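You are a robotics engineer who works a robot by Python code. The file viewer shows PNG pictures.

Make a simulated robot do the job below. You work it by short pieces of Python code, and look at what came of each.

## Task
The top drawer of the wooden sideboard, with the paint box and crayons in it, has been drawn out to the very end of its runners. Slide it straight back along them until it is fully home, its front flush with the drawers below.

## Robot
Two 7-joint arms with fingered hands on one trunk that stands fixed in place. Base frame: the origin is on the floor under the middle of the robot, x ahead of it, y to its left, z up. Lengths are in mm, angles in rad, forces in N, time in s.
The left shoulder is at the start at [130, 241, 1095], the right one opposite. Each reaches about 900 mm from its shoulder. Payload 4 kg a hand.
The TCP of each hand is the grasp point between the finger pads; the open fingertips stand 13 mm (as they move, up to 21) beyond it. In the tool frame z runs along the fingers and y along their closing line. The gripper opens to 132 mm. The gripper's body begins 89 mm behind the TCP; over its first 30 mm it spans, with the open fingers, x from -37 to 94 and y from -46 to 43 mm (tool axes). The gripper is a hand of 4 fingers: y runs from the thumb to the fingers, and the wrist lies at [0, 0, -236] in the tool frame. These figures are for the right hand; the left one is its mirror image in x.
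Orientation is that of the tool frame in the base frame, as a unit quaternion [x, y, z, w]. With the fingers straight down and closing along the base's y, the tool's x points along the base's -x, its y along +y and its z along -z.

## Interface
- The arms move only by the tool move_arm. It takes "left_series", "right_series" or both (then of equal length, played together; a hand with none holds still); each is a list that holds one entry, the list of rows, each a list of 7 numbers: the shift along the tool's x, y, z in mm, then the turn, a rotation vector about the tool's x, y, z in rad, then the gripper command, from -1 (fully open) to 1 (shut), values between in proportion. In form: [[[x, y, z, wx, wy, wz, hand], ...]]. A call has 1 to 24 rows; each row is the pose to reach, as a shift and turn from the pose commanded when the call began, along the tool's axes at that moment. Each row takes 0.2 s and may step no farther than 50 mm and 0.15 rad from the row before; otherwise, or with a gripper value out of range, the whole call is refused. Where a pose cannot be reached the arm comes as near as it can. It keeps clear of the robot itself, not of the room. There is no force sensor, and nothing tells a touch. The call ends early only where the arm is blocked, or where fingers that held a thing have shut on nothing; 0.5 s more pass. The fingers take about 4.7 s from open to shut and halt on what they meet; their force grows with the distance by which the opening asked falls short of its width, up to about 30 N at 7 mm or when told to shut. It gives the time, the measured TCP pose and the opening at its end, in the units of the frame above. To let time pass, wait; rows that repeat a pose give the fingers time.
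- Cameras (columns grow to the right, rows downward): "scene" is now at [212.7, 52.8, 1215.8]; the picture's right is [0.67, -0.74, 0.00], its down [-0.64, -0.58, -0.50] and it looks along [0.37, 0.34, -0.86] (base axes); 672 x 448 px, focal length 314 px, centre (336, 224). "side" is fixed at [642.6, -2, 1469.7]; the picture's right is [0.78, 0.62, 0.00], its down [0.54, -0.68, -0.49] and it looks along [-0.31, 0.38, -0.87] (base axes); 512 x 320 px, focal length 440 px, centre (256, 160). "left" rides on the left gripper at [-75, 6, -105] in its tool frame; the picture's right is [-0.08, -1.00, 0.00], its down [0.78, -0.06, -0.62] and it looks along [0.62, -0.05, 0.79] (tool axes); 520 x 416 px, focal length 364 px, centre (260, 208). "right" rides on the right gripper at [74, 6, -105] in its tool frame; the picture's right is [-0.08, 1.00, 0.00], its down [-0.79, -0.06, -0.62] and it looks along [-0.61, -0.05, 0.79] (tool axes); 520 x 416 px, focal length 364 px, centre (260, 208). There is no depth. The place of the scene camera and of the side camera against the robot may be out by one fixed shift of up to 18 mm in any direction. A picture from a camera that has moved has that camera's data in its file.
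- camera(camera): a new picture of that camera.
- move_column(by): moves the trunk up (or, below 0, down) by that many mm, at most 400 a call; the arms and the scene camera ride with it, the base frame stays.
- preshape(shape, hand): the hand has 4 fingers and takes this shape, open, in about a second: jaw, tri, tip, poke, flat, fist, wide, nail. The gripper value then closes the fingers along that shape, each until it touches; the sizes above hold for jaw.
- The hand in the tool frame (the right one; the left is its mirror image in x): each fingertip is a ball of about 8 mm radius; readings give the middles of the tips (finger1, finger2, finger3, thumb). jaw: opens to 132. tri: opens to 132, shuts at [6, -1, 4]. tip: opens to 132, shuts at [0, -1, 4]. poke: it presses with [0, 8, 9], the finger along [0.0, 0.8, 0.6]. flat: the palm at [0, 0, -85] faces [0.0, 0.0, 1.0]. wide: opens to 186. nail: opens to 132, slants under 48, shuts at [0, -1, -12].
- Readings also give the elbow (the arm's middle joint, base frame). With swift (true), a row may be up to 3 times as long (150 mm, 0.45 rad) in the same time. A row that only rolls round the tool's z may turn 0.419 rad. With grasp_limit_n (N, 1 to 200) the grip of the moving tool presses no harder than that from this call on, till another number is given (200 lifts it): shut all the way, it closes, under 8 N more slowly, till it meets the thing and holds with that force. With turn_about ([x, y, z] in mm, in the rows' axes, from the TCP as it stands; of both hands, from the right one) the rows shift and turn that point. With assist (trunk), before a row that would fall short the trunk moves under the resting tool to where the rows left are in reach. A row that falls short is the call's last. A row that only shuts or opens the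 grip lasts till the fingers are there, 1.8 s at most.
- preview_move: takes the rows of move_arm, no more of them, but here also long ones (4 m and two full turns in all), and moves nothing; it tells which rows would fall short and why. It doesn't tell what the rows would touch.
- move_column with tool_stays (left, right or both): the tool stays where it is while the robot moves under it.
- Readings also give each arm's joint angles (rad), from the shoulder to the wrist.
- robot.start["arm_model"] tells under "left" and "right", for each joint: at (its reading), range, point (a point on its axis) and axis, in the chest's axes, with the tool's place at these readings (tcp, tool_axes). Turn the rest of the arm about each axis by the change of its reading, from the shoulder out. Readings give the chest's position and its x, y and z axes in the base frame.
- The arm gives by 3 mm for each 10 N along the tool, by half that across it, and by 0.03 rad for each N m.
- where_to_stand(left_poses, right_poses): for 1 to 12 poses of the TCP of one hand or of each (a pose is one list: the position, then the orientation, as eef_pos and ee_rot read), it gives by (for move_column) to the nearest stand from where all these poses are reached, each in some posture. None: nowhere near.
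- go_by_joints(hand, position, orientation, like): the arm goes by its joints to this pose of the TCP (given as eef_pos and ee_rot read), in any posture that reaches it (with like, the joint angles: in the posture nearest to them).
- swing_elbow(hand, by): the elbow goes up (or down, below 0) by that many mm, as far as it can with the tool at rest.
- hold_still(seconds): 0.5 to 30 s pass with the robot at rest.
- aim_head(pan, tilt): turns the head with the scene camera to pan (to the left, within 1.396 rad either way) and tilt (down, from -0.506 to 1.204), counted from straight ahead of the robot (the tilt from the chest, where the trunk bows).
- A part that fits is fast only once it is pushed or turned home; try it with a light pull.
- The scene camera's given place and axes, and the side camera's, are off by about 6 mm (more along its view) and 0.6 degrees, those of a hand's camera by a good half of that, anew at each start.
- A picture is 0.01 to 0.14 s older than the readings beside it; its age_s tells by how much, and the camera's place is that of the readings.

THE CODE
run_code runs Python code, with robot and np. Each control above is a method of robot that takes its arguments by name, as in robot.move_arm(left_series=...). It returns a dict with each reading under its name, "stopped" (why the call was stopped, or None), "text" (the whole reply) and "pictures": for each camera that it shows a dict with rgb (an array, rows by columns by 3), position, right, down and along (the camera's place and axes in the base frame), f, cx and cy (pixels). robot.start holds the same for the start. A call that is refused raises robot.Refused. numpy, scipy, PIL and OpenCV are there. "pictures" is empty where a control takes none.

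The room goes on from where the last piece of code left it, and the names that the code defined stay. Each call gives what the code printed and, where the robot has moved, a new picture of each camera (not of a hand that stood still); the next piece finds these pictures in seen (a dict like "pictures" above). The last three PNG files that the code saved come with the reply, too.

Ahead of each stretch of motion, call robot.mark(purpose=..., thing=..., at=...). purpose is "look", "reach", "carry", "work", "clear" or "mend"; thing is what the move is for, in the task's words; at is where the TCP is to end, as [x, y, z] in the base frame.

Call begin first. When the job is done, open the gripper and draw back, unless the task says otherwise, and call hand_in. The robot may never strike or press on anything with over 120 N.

Request:
begin()

```text
The code runs in /workdir/runs/start0.
time: 0.0
left_eef_pos: [390.7, 409.5, 844.9]
left_ee_rot: [0.001, 1.0, 0.0, 0.001]
left_gripper_width: 131.8
left_shape: jaw
left_fingertips: [[-23.1, 74.2, 4.8], [0.0, 75.0, 5.4], [23.1, 73.0, 5.4], [0.3, -75.3, 4.2]]
left_joint angles: [2.773, -0.073, -0.707, 2.353, 1.098, -0.536, -0.016]
left_elbow: [366.5, 233.4, 1346.5]
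right_eef_pos: [561.8, 14.0, 850.1]
right_ee_rot: [0.0, 1.0, 0.0, -0.001]
right_gripper_width: 132.1
right_shape: jaw
right_fingertips: [[23.3, 74.5, 4.6], [-0.5, 74.1, 4.9], [-22.6, 73.8, 4.7], [0.5, -75.4, 3.9]]
right_joint angles: [2.545, -0.106, 0.679, 1.609, -0.654, -0.824, -0.564]
right_elbow: [413.0, -186.3, 1286.1]
trunk travel left (down, up): [-112.0, 239.0]
chest position: [111.1, 0.5, 1100.8]
chest axes: [[0.9503, 0.0002, -0.3112], [-0.0002, 1.0, 0.0], [0.3112, 0.0001, 0.9503]]
head pan, tilt: [0.733, 1.044]
at 0 s; pictures: scene, right, left, side
```

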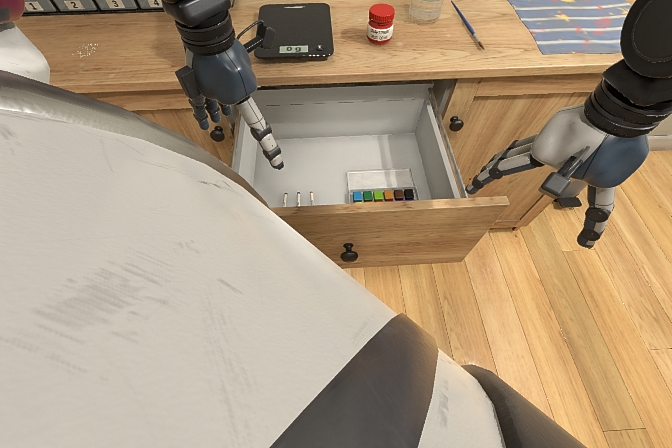

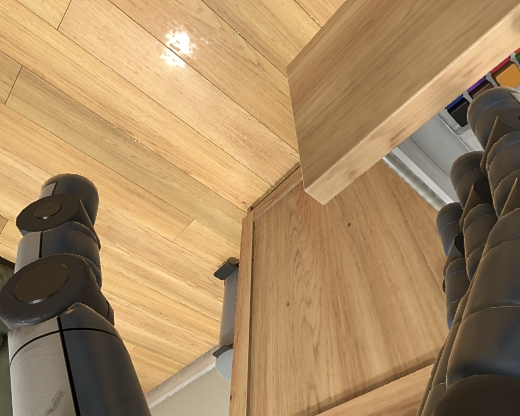

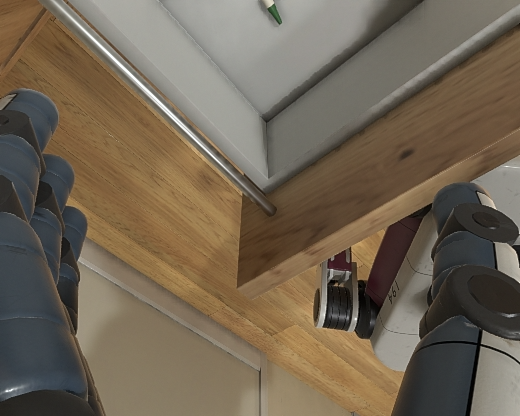

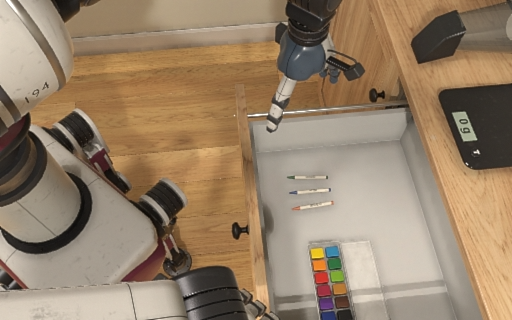

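```python
from PIL import Image
import os
print(os.getcwd())
S=robot.start
print(S.keys())
P=S['pictures']
for k,p in P.items():
    print(k,{a:(np.round(b,4).tolist() if a!='rgb' else b.shape) for a,b in p.items()})
print(S['arm_model'])
def save(p,name,s=2,box=None):
    im=Image.fromarray(np.asarray(p['rgb']).astype(np.uint8))
    if box: im=im.crop(box)
    im=im.resize((int(im.width*s),int(im.height*s)),Image.BICUBIC); im.save(name)
save(P['scene'],'scene.png',4,(190,40,560,290))
save(P['side'],'side.png',3)
```

```text
/workdir/runs/start0
dict_keys(['stopped', 'text', 'time', 'left_eef_pos', 'left_ee_rot', 'left_gripper_width', 'left_shape', 'left_fingertips', 'left_joint angles', 'left_elbow', 'right_eef_pos', 'right_ee_rot', 'right_gripper_width', 'right_shape', 'right_fingertips', 'right_joint angles', 'right_elbow', 'trunk travel left (down, up)', 'chest position', 'chest axes', 'head pan, tilt', 'pictures', 'arm_model'])
scene {'position': [212.7, 52.8, 1215.8], 'right': [0.6688, -0.7434, 0.0], 'down': [-0.6426, -0.5782, -0.5027], 'along': [0.3737, 0.3362, -0.8644], 'f': 314.5, 'cx': 336.0, 'cy': 224.0, 'age_s': 0.071, 'rgb': (448, 672, 3)}
right {'position': [488.6, 18.7, 954.3], 'right': [0.0781, 0.9969, 0.0004], 'down': [0.7846, -0.0617, 0.6169], 'along': [0.615, -0.0479, -0.7871], 'f': 363.7, 'cx': 260.0, 'cy': 208.0, 'age_s': 0.07, 'rgb': (416, 520, 3)}
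left {'position': [465.4, 416.0, 951.9], 'right': [0.0774, -0.997, 0.0008], 'down': [-0.7859, -0.0605, 0.6155], 'along': [-0.6135, -0.0484, -0.7882], 'f': 363.7, 'cx': 260.0, 'cy': 208.0, 'age_s': 0.086, 'rgb': (416, 520, 3)}
side {'position': [642.6, -2.0, 1469.7], 'right': [0.7811, 0.6244, 0.0], 'down': [0.5442, -0.6807, -0.4904], 'along': [-0.3062, 0.3831, -0.8715], 'f': 439.6, 'cx': 256.0, 'cy': 160.0, 'age_s': 0.086, 'rgb': (320, 512, 3)}
{'left': {'at': [2.77246, -0.07261, -0.70633, 2.35358, 1.09799, -0.53512, -0.01553], 'range': [[-1.15192, 2.96706], [-0.40143, 2.56563], [-2.56563, 2.56563], [0.03491, 2.51327], [-2.86234, 2.86234], [-2.00713, 2.00713], [-3.00197, 3.00197]], 'point': [[20.0, 170.2, 0.0], [20.0, 241.2, 0.0], [57.1, 233.7, 95.8], [165.6, 236.0, 312.2], [215.5, 300.0, 244.3], [271.8, 409.9, 67.7], [288.9, 409.9, 15.5]], 'axis': [[0.0, -1.0, 0.0], [-0.9326, 0.0, 0.3608], [-0.3598, 0.0726, -0.9302], [-0.5854, 0.7588, 0.2856], [-0.2614, -0.5101, 0.8195], [0.9498, 0.0151, 0.3124], [-0.3124, -0.0002, 0.95]], 'slides': [False, False, False, False, False, False, False], 'tcp': [345.6, 409.9, -156.8], 'tool_axes': [[-0.95, 0.0005, -0.3124], [0.0004, 1.0, 0.0003], [0.3124, 0.0002, -0.95]]}, 'right': {'at': [2.54452, -0.10629, 0.67946, 1.60954, -0.65502, -0.82397, -0.56357], 'range': [[-1.15192, 2.96706], [-0.40143, 2.56563], [-2.56563, 2.56563], [0.03491, 2.51327], [-2.86234, 2.86234], [-2.00713, 2.00713], [-3.00197, 3.00197]], 'point': [[20.0, -170.2, 0.0], [20.0, -241.2, 0.0], [77.6, -230.3, 84.7], [230.3, -185.8, 267.2], [307.2, -119.0, 238.5], [432.9, 14.7, 125.7], [450.0, 14.6, 73.4]], 'axis': [[0.0, -1.0, 0.0], [0.827, 0.0, -0.5622], [0.559, 0.106, 0.8223], [-0.566, 0.7735, 0.2851], [0.5837, 0.6203, -0.524], [0.8035, -0.5341, 0.2629], [0.3108, -0.0002, -0.9505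]], 'slides': [False, False, False, False, False, False, False], 'tcp': [506.4, 14.6, -99.0], 'tool_axes': [[-0.9505, -0.0001, -0.3108], [-0.0001, 1.0, -0.0002], [0.3108, -0.0002, -0.9505]]}}
at 0 s; pictures: scene.png, side.png
```

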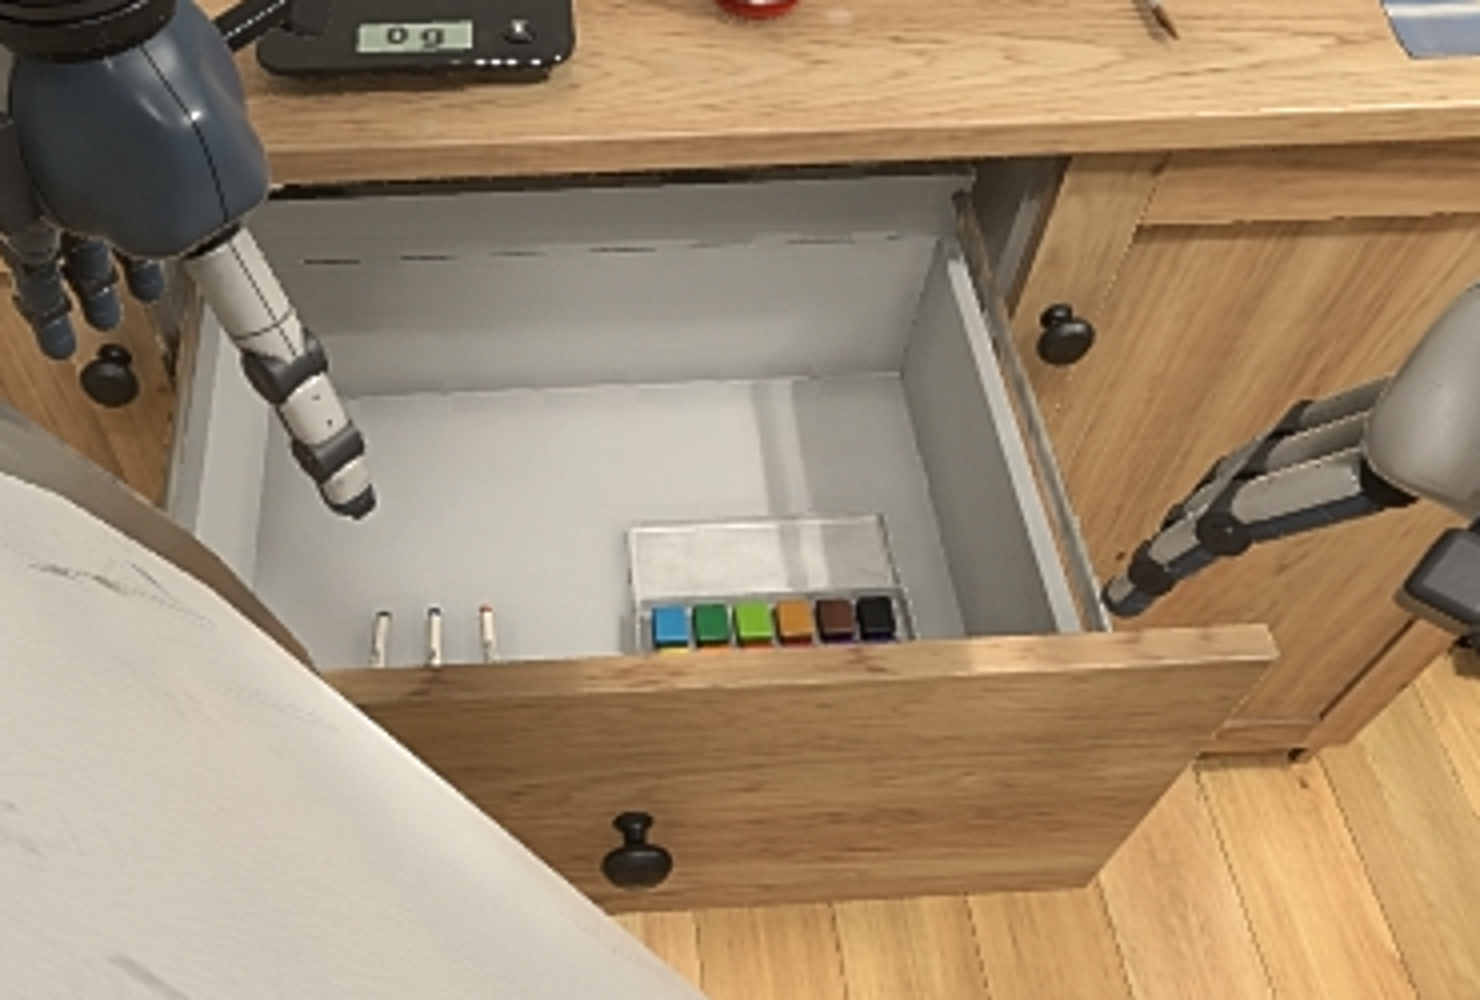

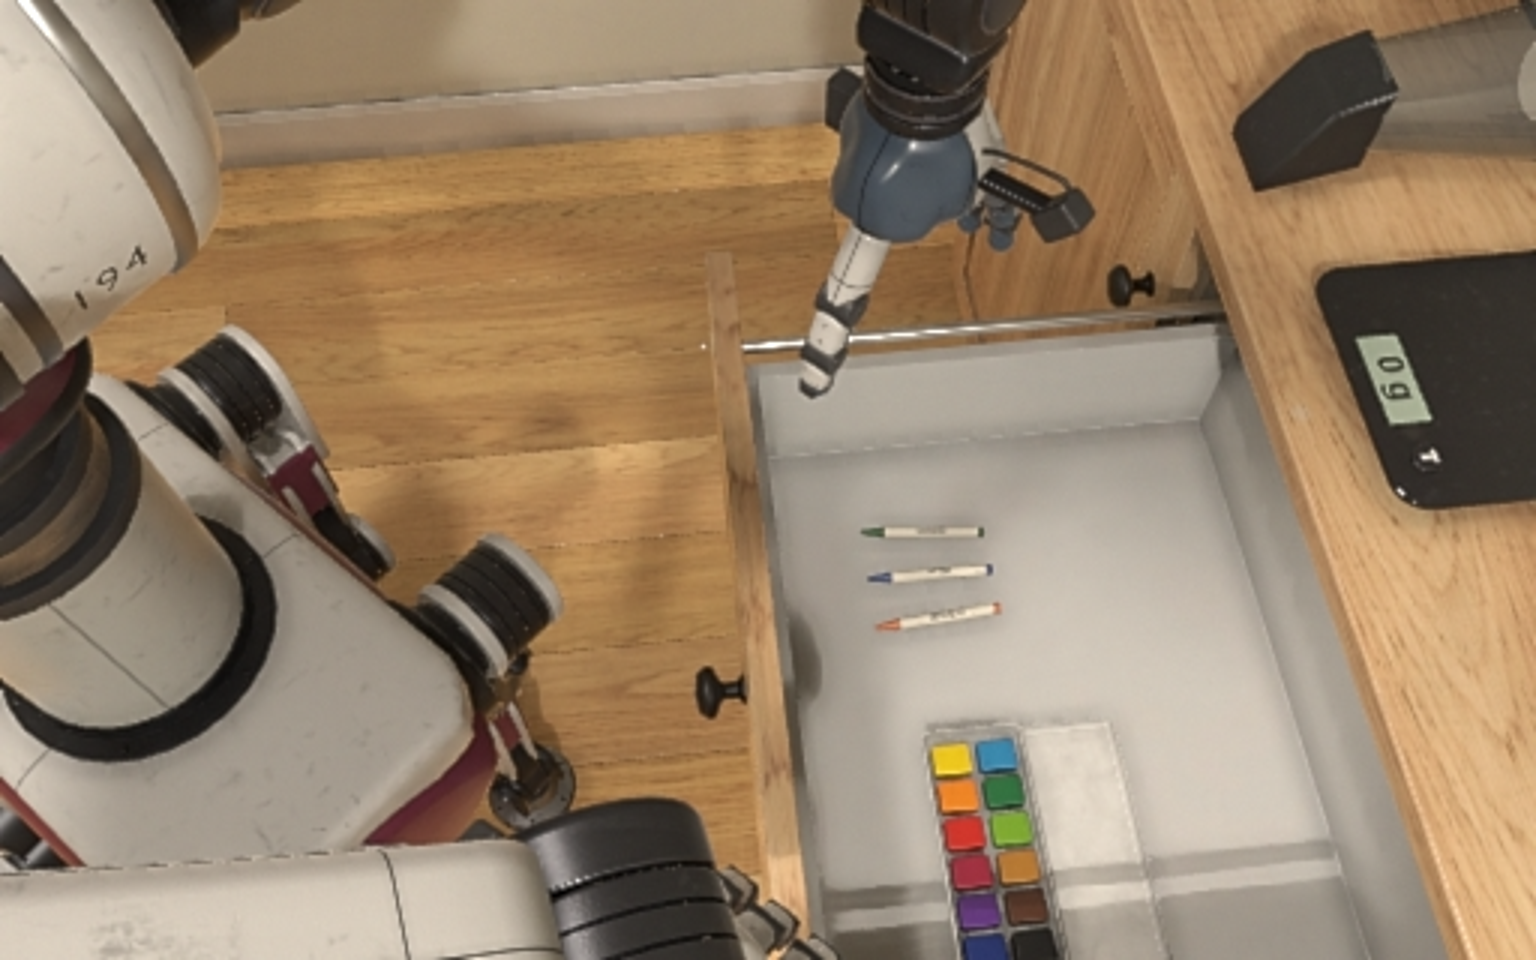

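```python
def ray(p,u,v):
    d=np.array(p['along'])+(u-p['cx'])/p['f']*np.array(p['right'])+(v-p['cy'])/p['f']*np.array(p['down'])
    return np.array(p['position'],float),d/np.linalg.norm(d)
def tri(*obs):
    A=np.zeros((3,3));b=np.zeros(3);rs=[]
    for p,u,v in obs:
        o,d=ray(p,u,v);M=np.eye(3)-np.outer(d,d);A+=M;b+=M@o;rs.append((o,M))
    x=np.linalg.solve(A,b)
    return np.round(x,1),[round(float(np.linalg.norm(M@(x-o))),1) for o,M in rs]
def atz(p,u,v,z):
    o,d=ray(p,u,v);return np.round(o+d*(z-o[2])/d[2],1)
def proj(p,x):
    r=np.array(x,float)-np.array(p['position']);z=r@np.array(p['along'])
    return np.array([p['cx']+p['f']*(r@np.array(p['right']))/z,p['cy']+p['f']*(r@np.array(p['down']))/z])
sc,sd,L,R=P['scene'],P['side'],P['left'],P['right']
print('knob',tri((sc,349.25,255.5),(sd,235.3,230.7)))
print('R top front',tri((sc,509.5,204.3),(R,305,191)))
print('R top back',tri((sc,507,196.3),(R,324,204)))
print('R bottom front',tri((sc,190+1088/4,40+884/4),(R,287,68)))
print('L top front',tri((sd,707/3,253/3),(L,250,299)))
print('L top back',tri((sd,731/3,252/3),(L,238,288)))
print('L door knob',tri((sc,190+108/4,40+382/4),(sd,1120/3,286/3)))
print('crayon green end',tri((sc,190+383/4,40+613/4),(sd,982/3,532/3)))
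print('blue paint',tri((sc,190+671/4,40+624/4),(sd,996/3,755/3)))
print('scale T',tri((sc,190+518/4,40+30/4),(sd,1428/3,458/3)))
print('Lthumb',tri((sc,190+355/4,40+503/4),(sd,815/3,385/3)))
save(R,'r.png',2.5);save(L,'l.png',2.5);save(sc,'scene.png',2.2)
```

```text
knob (array([422. , 207.4, 648.7]), [1.5, 1.5])
R top front (array([594.5,  33.6, 808.6]), [1.1, 1.1])
R top back (array([602.8,  43.2, 810.6]), [1.9, 1.9])
R bottom front (array([605.4,  34.7, 576.4]), [2.5, 2.5])
L top front (array([265.7, 405.6, 793.3]), [2.6, 2.6])
L top back (array([278.8, 414.4, 795.5]), [2.3, 2.3])
L door knob (array([455.9, 680.1, 632.7]), [1.4, 1.4])
crayon green end (array([480.3, 468.1, 554.2]), [0.1, 0.1])
blue paint (array([589.4, 319.5, 569. ]), [1.3, 1.3])
scale T (array([700.3, 539.8, 809.5]), [0.9, 0.9])
Lthumb (array([399.4, 345.4, 827.9]), [1.3, 1.3])
at 0 s; pictures: r.png, l.png, scene.png
```

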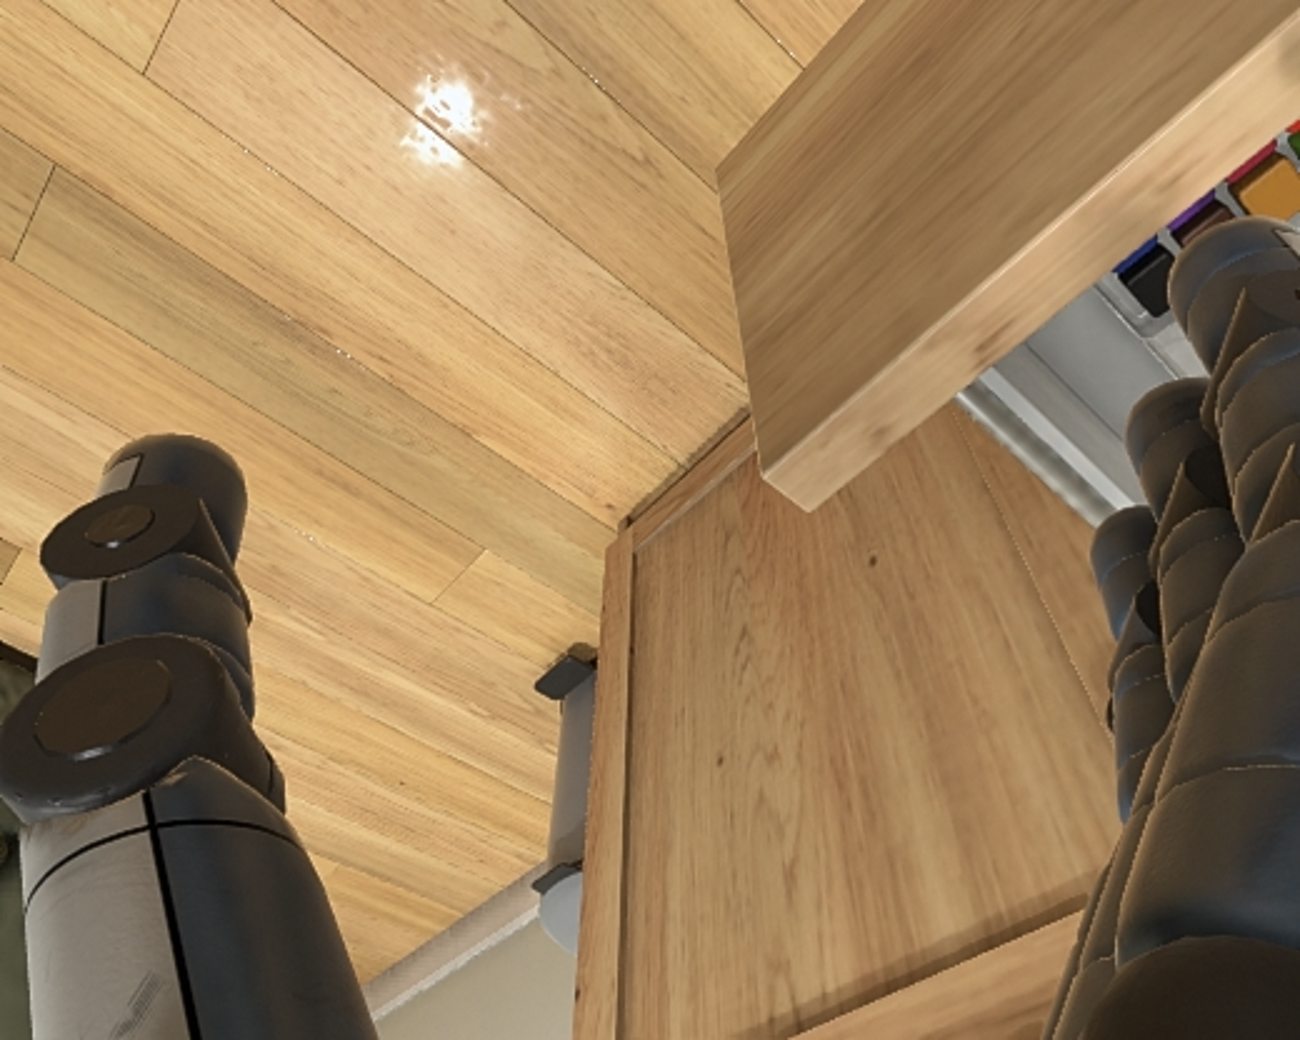

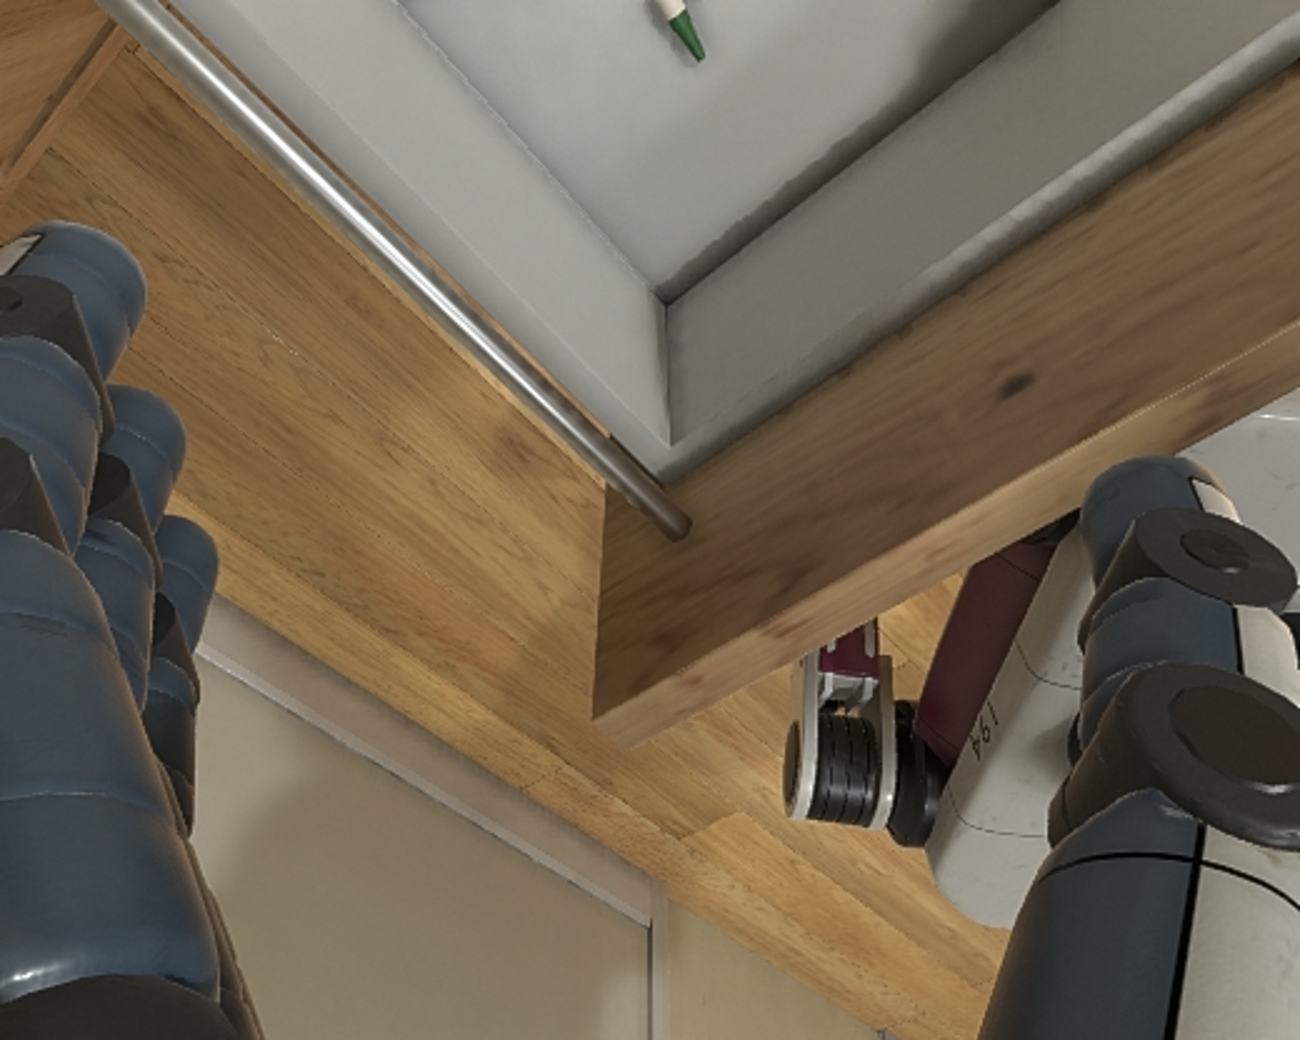

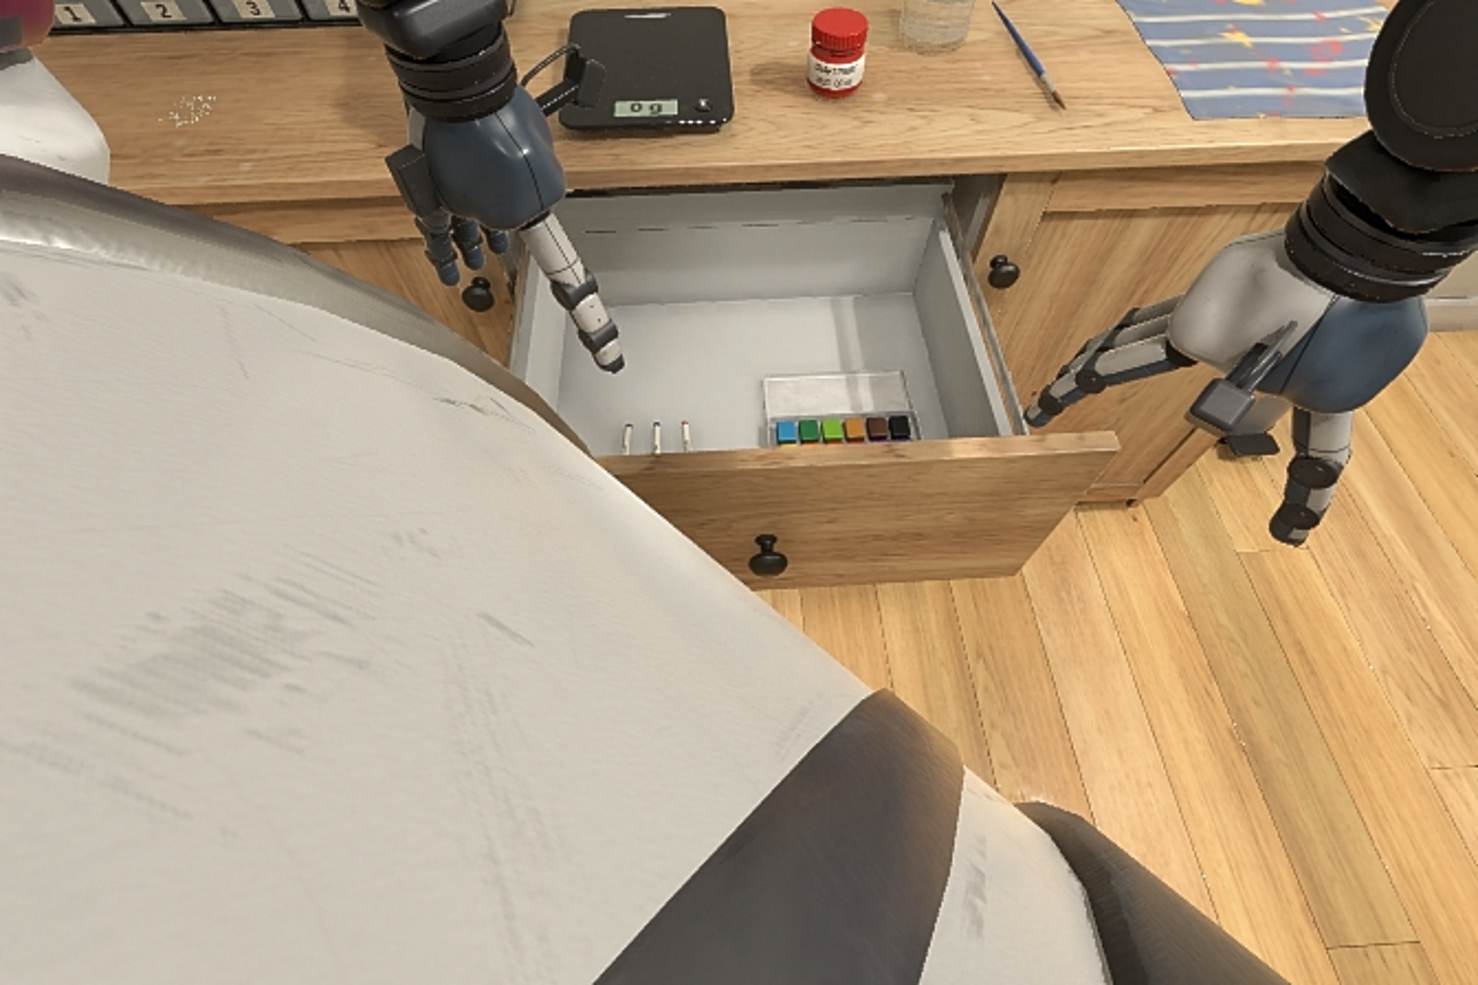

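```python
from PIL import ImageDraw
def tiles(items,name,half=20,s=10,cols=4):
    W=2*half*s
    rows=(len(items)+cols-1)//cols
    out=Image.new('RGB',(W*cols,W*rows))
    for i,(p,u,v,marks) in enumerate(items):
        im=Image.fromarray(np.asarray(p['rgb']).astype(np.uint8))
        u0,v0=int(round(u))-half,int(round(v))-half
        t=im.crop((u0,v0,u0+2*half,v0+2*half)).resize((W,W),Image.BICUBIC)
        d=ImageDraw.Draw(t)
        for (a,b) in marks:
            x,y=(a-u0)*s,(b-v0)*s
            d.line((x-6,y,x+6,y),fill=(255,0,0));d.line((x,y-6,x,y+6),fill=(255,0,0))
        d.text((3,3),f'{i}: {u0},{v0}',fill=(0,255,0))
        d.rectangle((0,0,W-1,W-1),outline=(255,255,255))
        out.paste(t,((i%cols)*W,(i//cols)*W))
    out.save(name)
from scipy.spatial.transform import Rotation as Ro
def tips(r,h):
    return np.array(r[h+'_eef_pos'])+Ro.from_quat(r[h+'_ee_rot']).apply(np.array(r[h+'_fingertips']))
tl,tr=tips(S,'left'),tips(S,'right')
print(tl,tr)
it=[]
for p,T,idx in [(sc,tl,3),(sc,tl,1),(sc,tr,3),(sc,tr,1),(sd,tl,3),(sd,tl,1),(sd,tr,1)]:
    c=proj(p,T[idx]); it.append((p,c[0],c[1],[proj(p,t) for t in T]))
tiles(it,'t.png')
```

```text
[[413.95790728 483.65364209 840.14635791]
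 [390.86079968 484.4998392  839.5001608 ]
 [367.75689209 482.54604311 839.45395689]
 [390.25780148 334.2007422  840.6992578 ]] [[538.49084661  88.5        845.54660915]
 [562.29019901  88.1        845.1990098 ]
 [584.39055481  87.8        845.35480945]
 [561.29220101 -61.4        846.2010078 ]]
at 0 s; pictures: t.png
```

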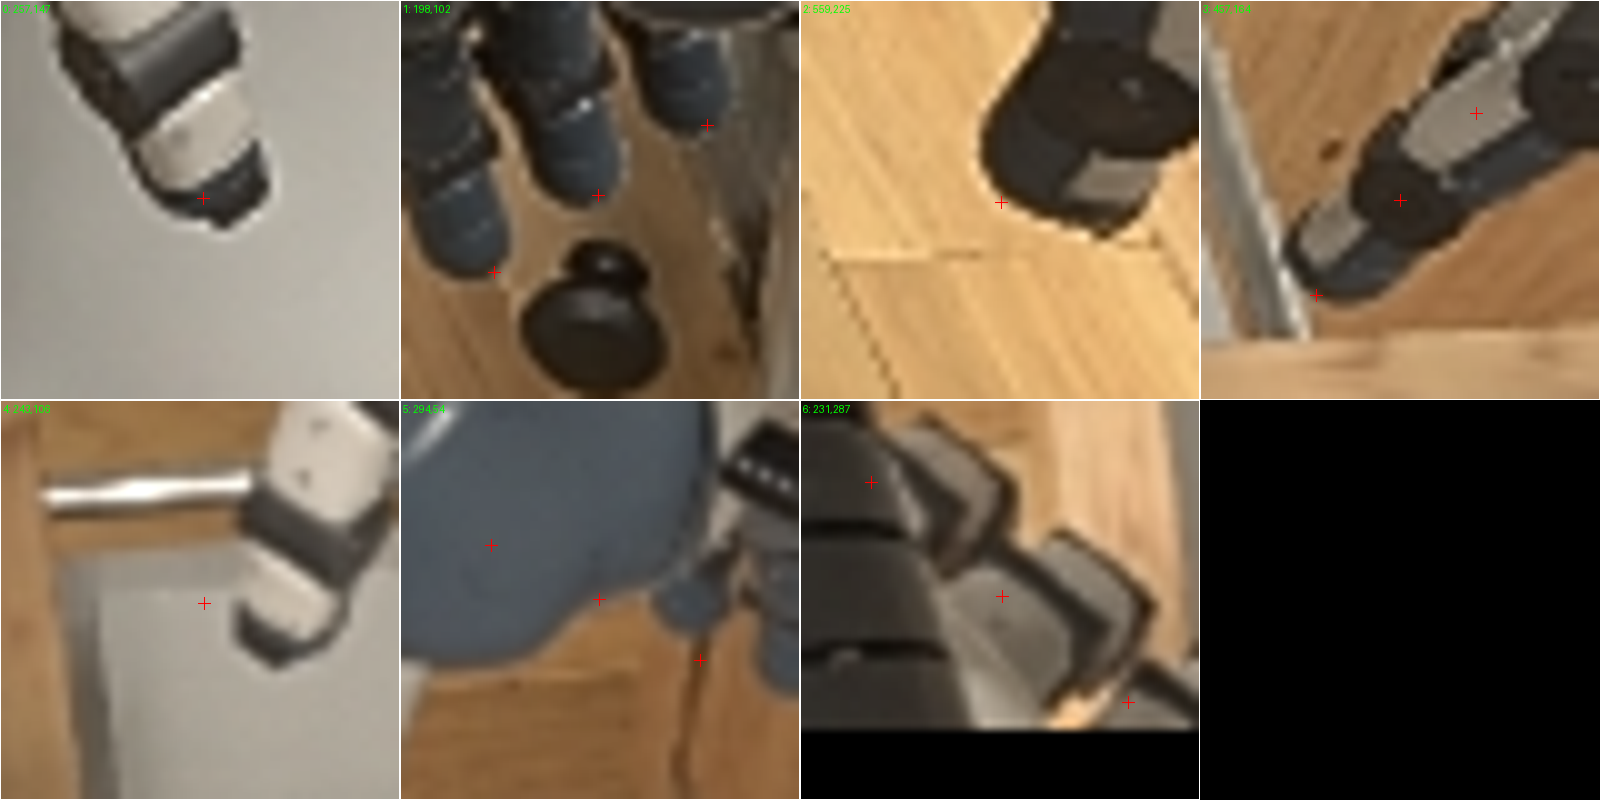

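```python
from scipy.optimize import least_squares
names=['th','af','tk','bL','bR','zt','zb','ak','zk','at','zw','ad','bkl','bkr','zkd','zdt']
x0=dict(th=0.72,af=465,tk=16,bL=130,bR=-365,zt=805,zb=570,ak=440,zk=660,at=800,zw=825,ad=820,bkl=200,bkr=-420,zkd=650,zdt=800)
cams={'sc':sc,'sd':sd,'L':L,'R':R}
def adj(p,dt,dr):
    q=dict(p);M=Ro.from_rotvec(dr)
    q['position']=np.array(p['position'])+dt
    for k in('right','down','along'):q[k]=M.apply(p[k])
    return q
free=[[('sc',190+383/4,40+613/4),('sd',982/3,532/3)],
      [('sc',190+434/4,40+610/4),('sd',990/3,570/3)],
      [('sc',190+486/4,40+608/4),('sd',999/3,608/3)],
      [('sc',190+671/4,40+622/4),('sd',996/3,755/3)],
      [('sc',190+793/4,40+618/4),('sd',1018/3,866/3),('R',1272/2.5,185/2.5)],
      [('sc',190+876/4,40+615/4),('sd',1034/3,946/3),('R',1150/2.5,280/2.5)],
      [('sc',190+518/4,40+30/4),('sd',1428/3,458/3)],
      [('L',702/2.5,58/2.5),('sd',861/3,532/3)],
      [('L',667/2.5,305/2.5),('sd',770/3,460/3)],
      [('L',680/2.5,528/2.5),('sd',742/3,348/3)]]
known=[('sc',277,163.5,tl[3]),('sc',215.7,118.3,tl[1]),('sc',204.5,125,tl[2]),('sc',226.5,111.2,tl[0]),('sc',585.5,241,tr[3]),('sc',476.5,189,tr[0]),('sd',271.5,127.2,tl[3]),('sd',323.2,74.2,tl[1]),('sd',334,79.5,tl[0])]
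def unpack(x):
    g=dict(zip(names,x[:len(names)]));i=len(names)
    sh=x[i:i+3];i+=3;C={};pr=list(sh/9);D={}
    for k in cams:
        dt,dr=x[i:i+3],x[i+3:i+6];i+=6
        f=k in('sc','sd')
        D[k]=(dt+(sh if f else 0),dr)
        C[k]=adj(cams[k],*D[k])
        pr+=list(dt/(4 if f else 2.2))+list(dr/(0.007 if f else 0.004))
    return g,C,pr,x[i:].reshape(-1,3),D
def W(g,a,b,z):
    c,s=np.cos(g['th']),np.sin(g['th']);return np.array([a*c-b*s,a*s+b*c,z])
def res(x):
    g,C,r,F,D=unpack(x)
    w=lambda a,b,z:W(g,a,b,z)
    def pt(c,u,v,X,s=0.7): r.extend((proj(C[c],X)-[u,v])/s)
    def ln(c,u,v,X,Y,s=0.7):
        o,d=ray(C[c],u,v);n=np.cross(X-o,Y-o);n/=np.linalg.norm(n);r.append(C[c]['f']*(n@d)/s)
    for c,u,v,X in known: pt(c,u,v,X,1.2)
    for ob,X in zip(free,F):
        for c,u,v in ob: pt(c,u,v,X,1)
    af,ab,bL,bR,zt,zb=g['af'],g['af']+g['tk'],g['bL'],g['bR'],g['zt'],g['zb']
    pt('sc',509.5,204.3,w(af,bR,zt));pt('R',763/2.5,476/2.5,w(af,bR,zt))
    pt('sc',507,196.3,w(ab,bR,zt));pt('R',809/2.5,513/2.5,w(ab,bR,zt))
    pt('sc',462,261,w(af,bR,zb));pt('R',717/2.5,170/2.5,w(af,bR,zb))
    pt('sd',707/3,253/3,w(af,bL,zt));pt('L',630/2.5,749/2.5,w(af,bL,zt))
    pt('sd',731/3,252/3,w(ab,bL,zt));pt('L',593/2.5,719/2.5,w(ab,bL,zt))
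    ln('L',1300/2.5,320/2.5,w(ab,bL,zt),w(ab,bR,zt));ln('L',1300/2.5,388/2.5,w(af,bL,zt),w(af,bR,zt))
    ln('R',1300/2.5,12/2.5,w(af,bL,zt),w(af,bR,zt));ln('R',1300/2.5,120/2.5,w(ab,bL,zt),w(ab,bR,zt))
    ln('sc',190+330/4,40+671/4,w(ab,bL,zt),w(ab,bR,zt));ln('sc',190+620/4,40+913/4,w(af,bL,zb),w(af,bR,zb))
    ln('sd',806/3,900/3,w(ab,bL,zt),w(ab,bR,zt))
    bm=(bL+bR)/2
    pt('sc',349.25,255.5,w(g['ak'],bm,g['zk']));pt('sd',235.8,230.7,w(g['ak'],bm,g['zk']))
    akd=g['ad']-(af-g['ak'])
    pt('sc',217,135.5,w(akd,g['bkl'],g['zkd']));pt('sd',1120/3,286/3,w(akd,g['bkl'],g['zkd']))
    pt('sc',190+1066/4,40+342/4,w(akd,g['bkr'],g['zkd']))
    r.append(((g['bkl']+g['bkr'])/2-bm)/10)
    X,Y=w(g['at'],0,g['zw']),w(g['at'],-300,g['zw'])
    ln('sc',190+280/4,40+153/4,X,Y);ln('sc',190+1470/4,40+106/4,X,Y)
    ln('sd',1123/3,0,X,Y,2);ln('sd',1484/3,950/3,X,Y,2)
    r.append((g['zdt']-zt))
    return np.array(r)
F0=np.array([tri(*[(cams[c],u,v) for c,u,v in ob])[0] for ob in free])
xi=np.r_[[x0[n] for n in names],np.zeros(27),F0.ravel()]
sol=least_squares(res,xi,x_scale='jac',loss='soft_l1')
g,C,_,F,D=unpack(sol.x)
sdv=np.sqrt(np.diag(np.linalg.inv(sol.jac.T@sol.jac)))
for n,s in zip(names,sdv):print(n,round(g[n],3),round(s,3))
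print(D);print(np.round(res(sol.x),1));print(F.round())
def overlay(p,name,s=2.5,af=None):
    im=Image.fromarray(np.asarray(p['rgb']).astype(np.uint8));im=im.resize((int(im.width*s),int(im.height*s)),Image.BICUBIC);d=ImageDraw.Draw(im)
    for a,col in ((g['af'] if af is None else af,'red'),(g['ad'],'lime')):
        q=[tuple(proj(p,W(g,a,b,z))*s) for b,z in((g['bL'],g['zt']),(g['bR'],g['zt']),(g['bR'],g['zb']),(g['bL'],g['zb']),(g['bL'],g['zt']))]
        d.line(q,fill=col)
    d.line([tuple(proj(p,W(g,g['at'],b,g['zw']))*s) for b in(400,-600)],fill='blue')
    im.save(name)
overlay(C['sc'],'o1.png');overlay(C['sd'],'o2.png',3)
```

```text
th 0.781 0.003
af 458.843 1.225
tk 16.608 0.453
bL 113.631 2.398
bR -407.499 2.911
zt 777.941 2.017
zb 546.65 4.659
ak 433.08 1.824
zk 665.246 4.379
at 794.669 9.387
zw 788.564 7.294
ad 797.527 4.249
bkl 147.119 4.35
bkr -438.287 4.332
zkd 656.156 5.173
zdt 777.941 2.252
{'sc': (array([  0.17123961,   3.36890584, -10.10820562]), array([ 0.00090617,  0.00312963, -0.00755048])), 'sd': (array([ -5.63730222,  -1.34780889, -10.96430519]), array([-0.00214993,  0.01495553,  0.0026051 ])), 'L': (array([ 1.51369879, -0.27611081, -1.35933816]), array([ 0.00147181, -0.00066914,  0.00376563])), 'R': (array([-2.57807362, -1.50841061, -0.00479093]), array([-4.77705640e-03, -5.57796405e-05,  2.32042752e-03]))}
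[-0.3  0.1 -1.1  0.6  0.6 -0.1  0.1  0.4 -1.1 -0.8 -0.6 -0.3 -0.3  2.1
  0.4  0.7 -0.1 -0.6  0.4 -0.2  0.9 -1.2 -0.7 -0.  -1.2 -0.   0.6 -0.2
 -0.  -0.1 -0.2  0.4  0.8  0.2 -0.2  0.8 -0.1 -3.3  0.1  0.5  0.1 -0.3
 -0.1 -0.7  0.6  0.1  0.1  0.  -0.1  0.2  0.2  0.1 -0.2  0.   0.   0.
 -0.   0.2  0.2  0.1 -0.2 -0.2  0.9 -0.1 -0.1  0.1  0.3  0.6  0.7  0.2
  1.2  0.7 -0.2 -0.  -0.  -0.   0.   0.   0.2  0.4  0.2  0.1 -0.5 -0.8
 -1.2  0.  -0.  -0.  -0.   0.7  0.1 -0.2  0.3 -0.5 -0.5  0.8 -0.1 -0.9
  0.1 -2.1  0.1 -0.5  0.5  0.2 -0.3  0.  -0.1  0.   1.   0.2  0.3  0.2
 -1.   0.7  1.4 -0.   0.   0.5  0.3 -0.6 -0.1  0.  -0.   0.1  0.  -0.1
  0.1  0.3 -0.3  2.1 -0.8  0. ]
[[467. 446. 580.]
 [489. 424. 580.]
 [511. 403. 580.]
 [572. 306. 590.]
 [624. 255. 584.]
 [661. 218. 583.]
 [682. 520. 816.]
 [396. 391. 579.]
 [302. 395. 587.]
 [285. 391. 719.]]
at 0 s; pictures: o1.png, o2.png
```

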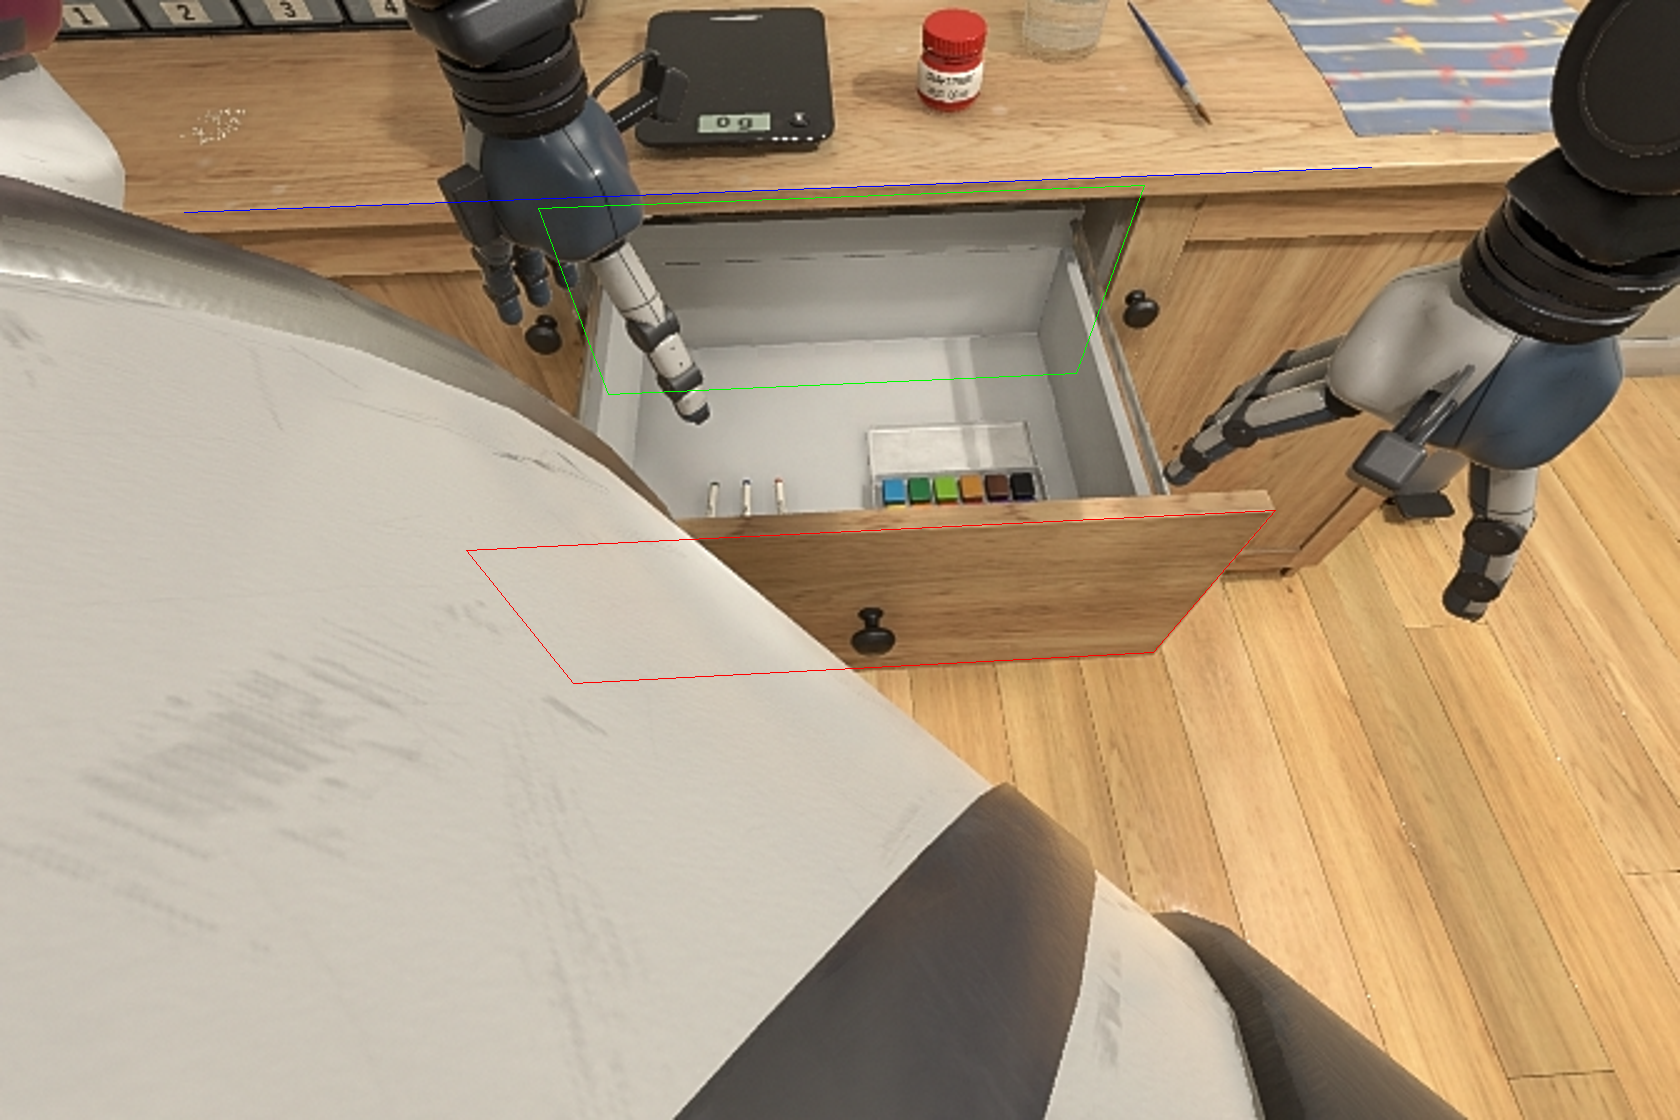

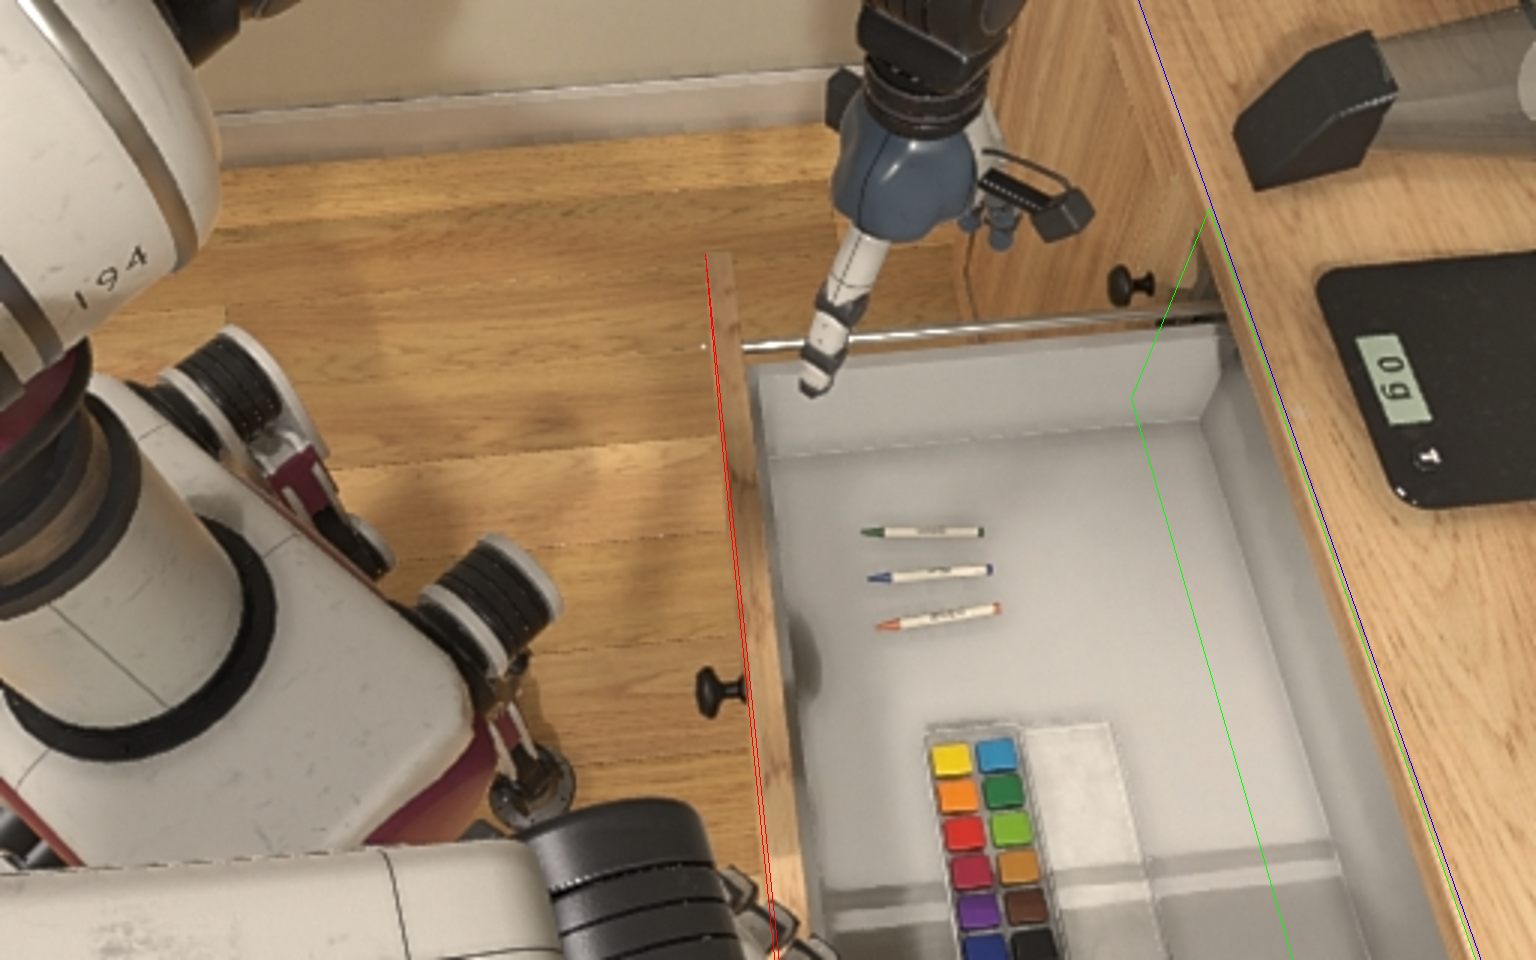

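```python
from scipy.spatial.transform import Slerp
th=g['th'];A=np.array([np.cos(th),np.sin(th),0]);B=np.array([-np.sin(th),np.cos(th),0]);Z=np.array([0,0,1.])
def w(a,b,z):return a*A+b*B+z*Z
def ab(x):x=np.asarray(x,float);return np.round(np.stack([x@A,x@B,x@Z],-1),1)
def oriA(phi):
    z=np.cos(phi)*A-np.sin(phi)*Z;y=np.sin(phi)*A+np.cos(phi)*Z
    return Ro.from_matrix(np.c_[np.cross(y,z),y,z])
def oriB(phi):
    z=np.cos(phi)*A-np.sin(phi)*Z;y=B
    return Ro.from_matrix(np.c_[np.cross(y,z),y,z])
def rows(p0,R0,poses,grip):
    return [[*map(float,R0.inv().apply(p-p0)),*map(float,(R0.inv()*Rr).as_rotvec()),float(grip)] for p,Rr in poses]
p0=np.array(S['left_eef_pos']);R0=Ro.from_quat(S['left_ee_rot'])
print(ab(p0))
def bez(Pts,t):
    Pts=[np.array(p,float) for p in Pts]
    while len(Pts)>1:Pts=[(1-t)*a+t*b for a,b in zip(Pts,Pts[1:])]
    return Pts[0]
def ease(n,k=3):
    v=np.minimum(1,np.minimum(np.arange(1,n+1),np.arange(n,0,-1))/k);return np.cumsum(v)/v.sum()
def approach(R1,n=22,b=-85,z=700):
    sl=Slerp([0,1],Ro.concatenate([R0,R1]))
    cp=[p0,w(440,-30,850),w(375,b,830),w(385,b,z),w(425,b,z)]
    ts=np.linspace(0,1,200);pts=np.array([bez(cp,t) for t in ts]);s=np.r_[0,np.cumsum(np.linalg.norm(np.diff(pts,axis=0),axis=1))]
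    return [(bez(cp,np.interp(e*s[-1],s,ts)),sl(min(1,e))) for e in ease(n)]
for nm,f in(('A',oriA),('B',oriB)):
  for deg in(30,40,50):
    R1=f(np.radians(deg))
    ps=approach(R1)+[(w(790,-85,700),R1)]
    r=robot.preview_move(left_series=[rows(p0,R0,ps,1)])
    print(nm,deg,round((R0.inv()*R1).magnitude(),2),r['text'])
print(r)
```

```text
[565.8  15.8 844.9]
A 30 1.29 left hand would fall short: row 4, 5, 6, 7, 8, 9, 10, 11, 12, 13, 14, 15, 16, 17, 18, 19, 20, 21, 22, 23 (row 4: joint 4 at its end (1 is at the shoulder); short by 13.0 mm and 0.052 rad; another posture of the arm reaches the last pose; with assist the robot looks for a place from which the rows are in reach)
left fingertips at the last pose, as now bent (base frame): [[666.0, 509.0, 762.0], [650.0, 526.0, 762.0], [634.0, 542.0, 762.0], [596.0, 472.0, 632.0]]
A 40 1.16 left hand would fall short: row 4, 5, 6, 7, 8, 9, 10, 11, 12, 13, 14, 15, 16, 17, 18, 19, 20, 21, 22, 23 (row 4: joint 4 at its end (1 is at the shoulder); short by 11.0 mm and 0.035 rad; another posture of the arm reaches the last pose; with assist the robot looks for a place from which the rows are in reach)
left fingertips at the last pose, as now bent (base frame): [[673.0, 516.0, 753.0], [657.0, 533.0, 753.0], [641.0, 549.0, 753.0], [588.0, 464.0, 639.0]]
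A 50 1.04 left hand would fall short: row 4, 5, 6, 7, 8, 9, 10, 11, 12, 13, 14, 15, 16, 17, 18, 19, 20, 21, 22, 23 (row 4: joint 4 at its end (1 is at the shoulder); short by 8.0 mm and 0.035 rad; another posture of the arm reaches the last pose; with assist the robot looks for a place from which the rows are in reach)
left fingertips at the last pose, as now bent (base frame): [[679.0, 522.0, 744.0], [663.0, 539.0, 744.0], [647.0, 555.0, 744.0], [581.0, 457.0, 648.0]]
B 30 1.28 left hand would fall short: row 4, 5, 6, 7, 8, 9, 10, 11, 12, 13, 14, 15, 16, 17, 18, 19, 20, 21, 22, 23 (row 4: joint 4 at its end (1 is at the shoulder); short by 17.0 mm and 0.07 rad; another posture of the arm reaches the last pose; with assist the robot looks for a place from which the rows are in reach)
left fingertips at the last pose, as now bent (base frame): [[580.0, 560.0, 717.0], [571.0, 552.0, 698.0], [563.0, 544.0, 678.0], [677.0, 445.0, 698.0]]
B 40 1.15 left hand would fall short: row 4, 5, 6, 7, 8, 9, 10, 11, 12, 13, 14, 15, 16, 17, 18, 19, 20, 21, 22, 23 (row 4: joint 4 at its end (1 is at the shoulder); short by 14.0 mm and 0.052 rad; another posture of the arm reaches the last pose; with assist the robot looks for a place from which the rows are in reach)
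left fingertips at the last pose, as now bent (base frame): [[582.0, 562.0, 714.0], [571.0, 552.0, 697.0], [561.0, 541.0, 679.0], [676.0, 445.0, 697.0]]
B 50 1.04 left hand would fall short: row 4, 5, 6, 7, 8, 9, 10, 11, 12, 13, 14, 15, 16, 17, 18, 19, 20, 21, 22, 23 (row 4: joint 4 at its end (1 is at the shoulder); short by 11.0 mm and 0.035 rad; another posture of the arm reaches the last pose; with assist the robot looks for a place from which the rows are in reach)
left fingertips at the last pose, as now bent (base frame): [[583.0, 564.0, 711.0], [571.0, 551.0, 696.0], [558.0, 539.0, 681.0], [676.0, 444.0, 697.0]]
{'stopped': None, 'text': 'left hand would fall short: row 4, 5, 6, 7, 8, 9, 10, 11, 12, 13, 14, 15, 16, 17, 18, 19, 20, 21, 22, 23 (row 4: joint 4 at its end (1 is at the shoulder); short by 11.0 mm and 0.035 rad; another posture of the arm reaches the last pose; with assist the robot looks for a place from which the rows are in reach)\nleft fingertips at the last pose, as now bent (base frame): [[583.0, 564.0, 711.0], [571.0, 551.0, 696.0], [558.0, 539.0, 681.0], [676.0, 444.0, 697.0]]', 'left hand would fall short': 'row 4, 5, 6, 7, 8, 9, 10, 11, 12, 13, 14, 15, 16, 17, 18, 19, 20, 21, 22, 23 (row 4: joint 4 at its end (1 is at the shoulder); short by 11.0 mm and 0.035 rad; another posture of the arm reaches the last pose; with assist the robot looks for a place from which the rows are in reach)', 'left fingertips at the last pose, as now bent (base frame)': [[583.0, 564.0, 711.0], [571.0, 551.0, 696.0], [558.0, 539.0, 681.0], [676.0, 444.0, 697.0]], 'pictures': {}}
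at 0 s; pictures: scene, side
```

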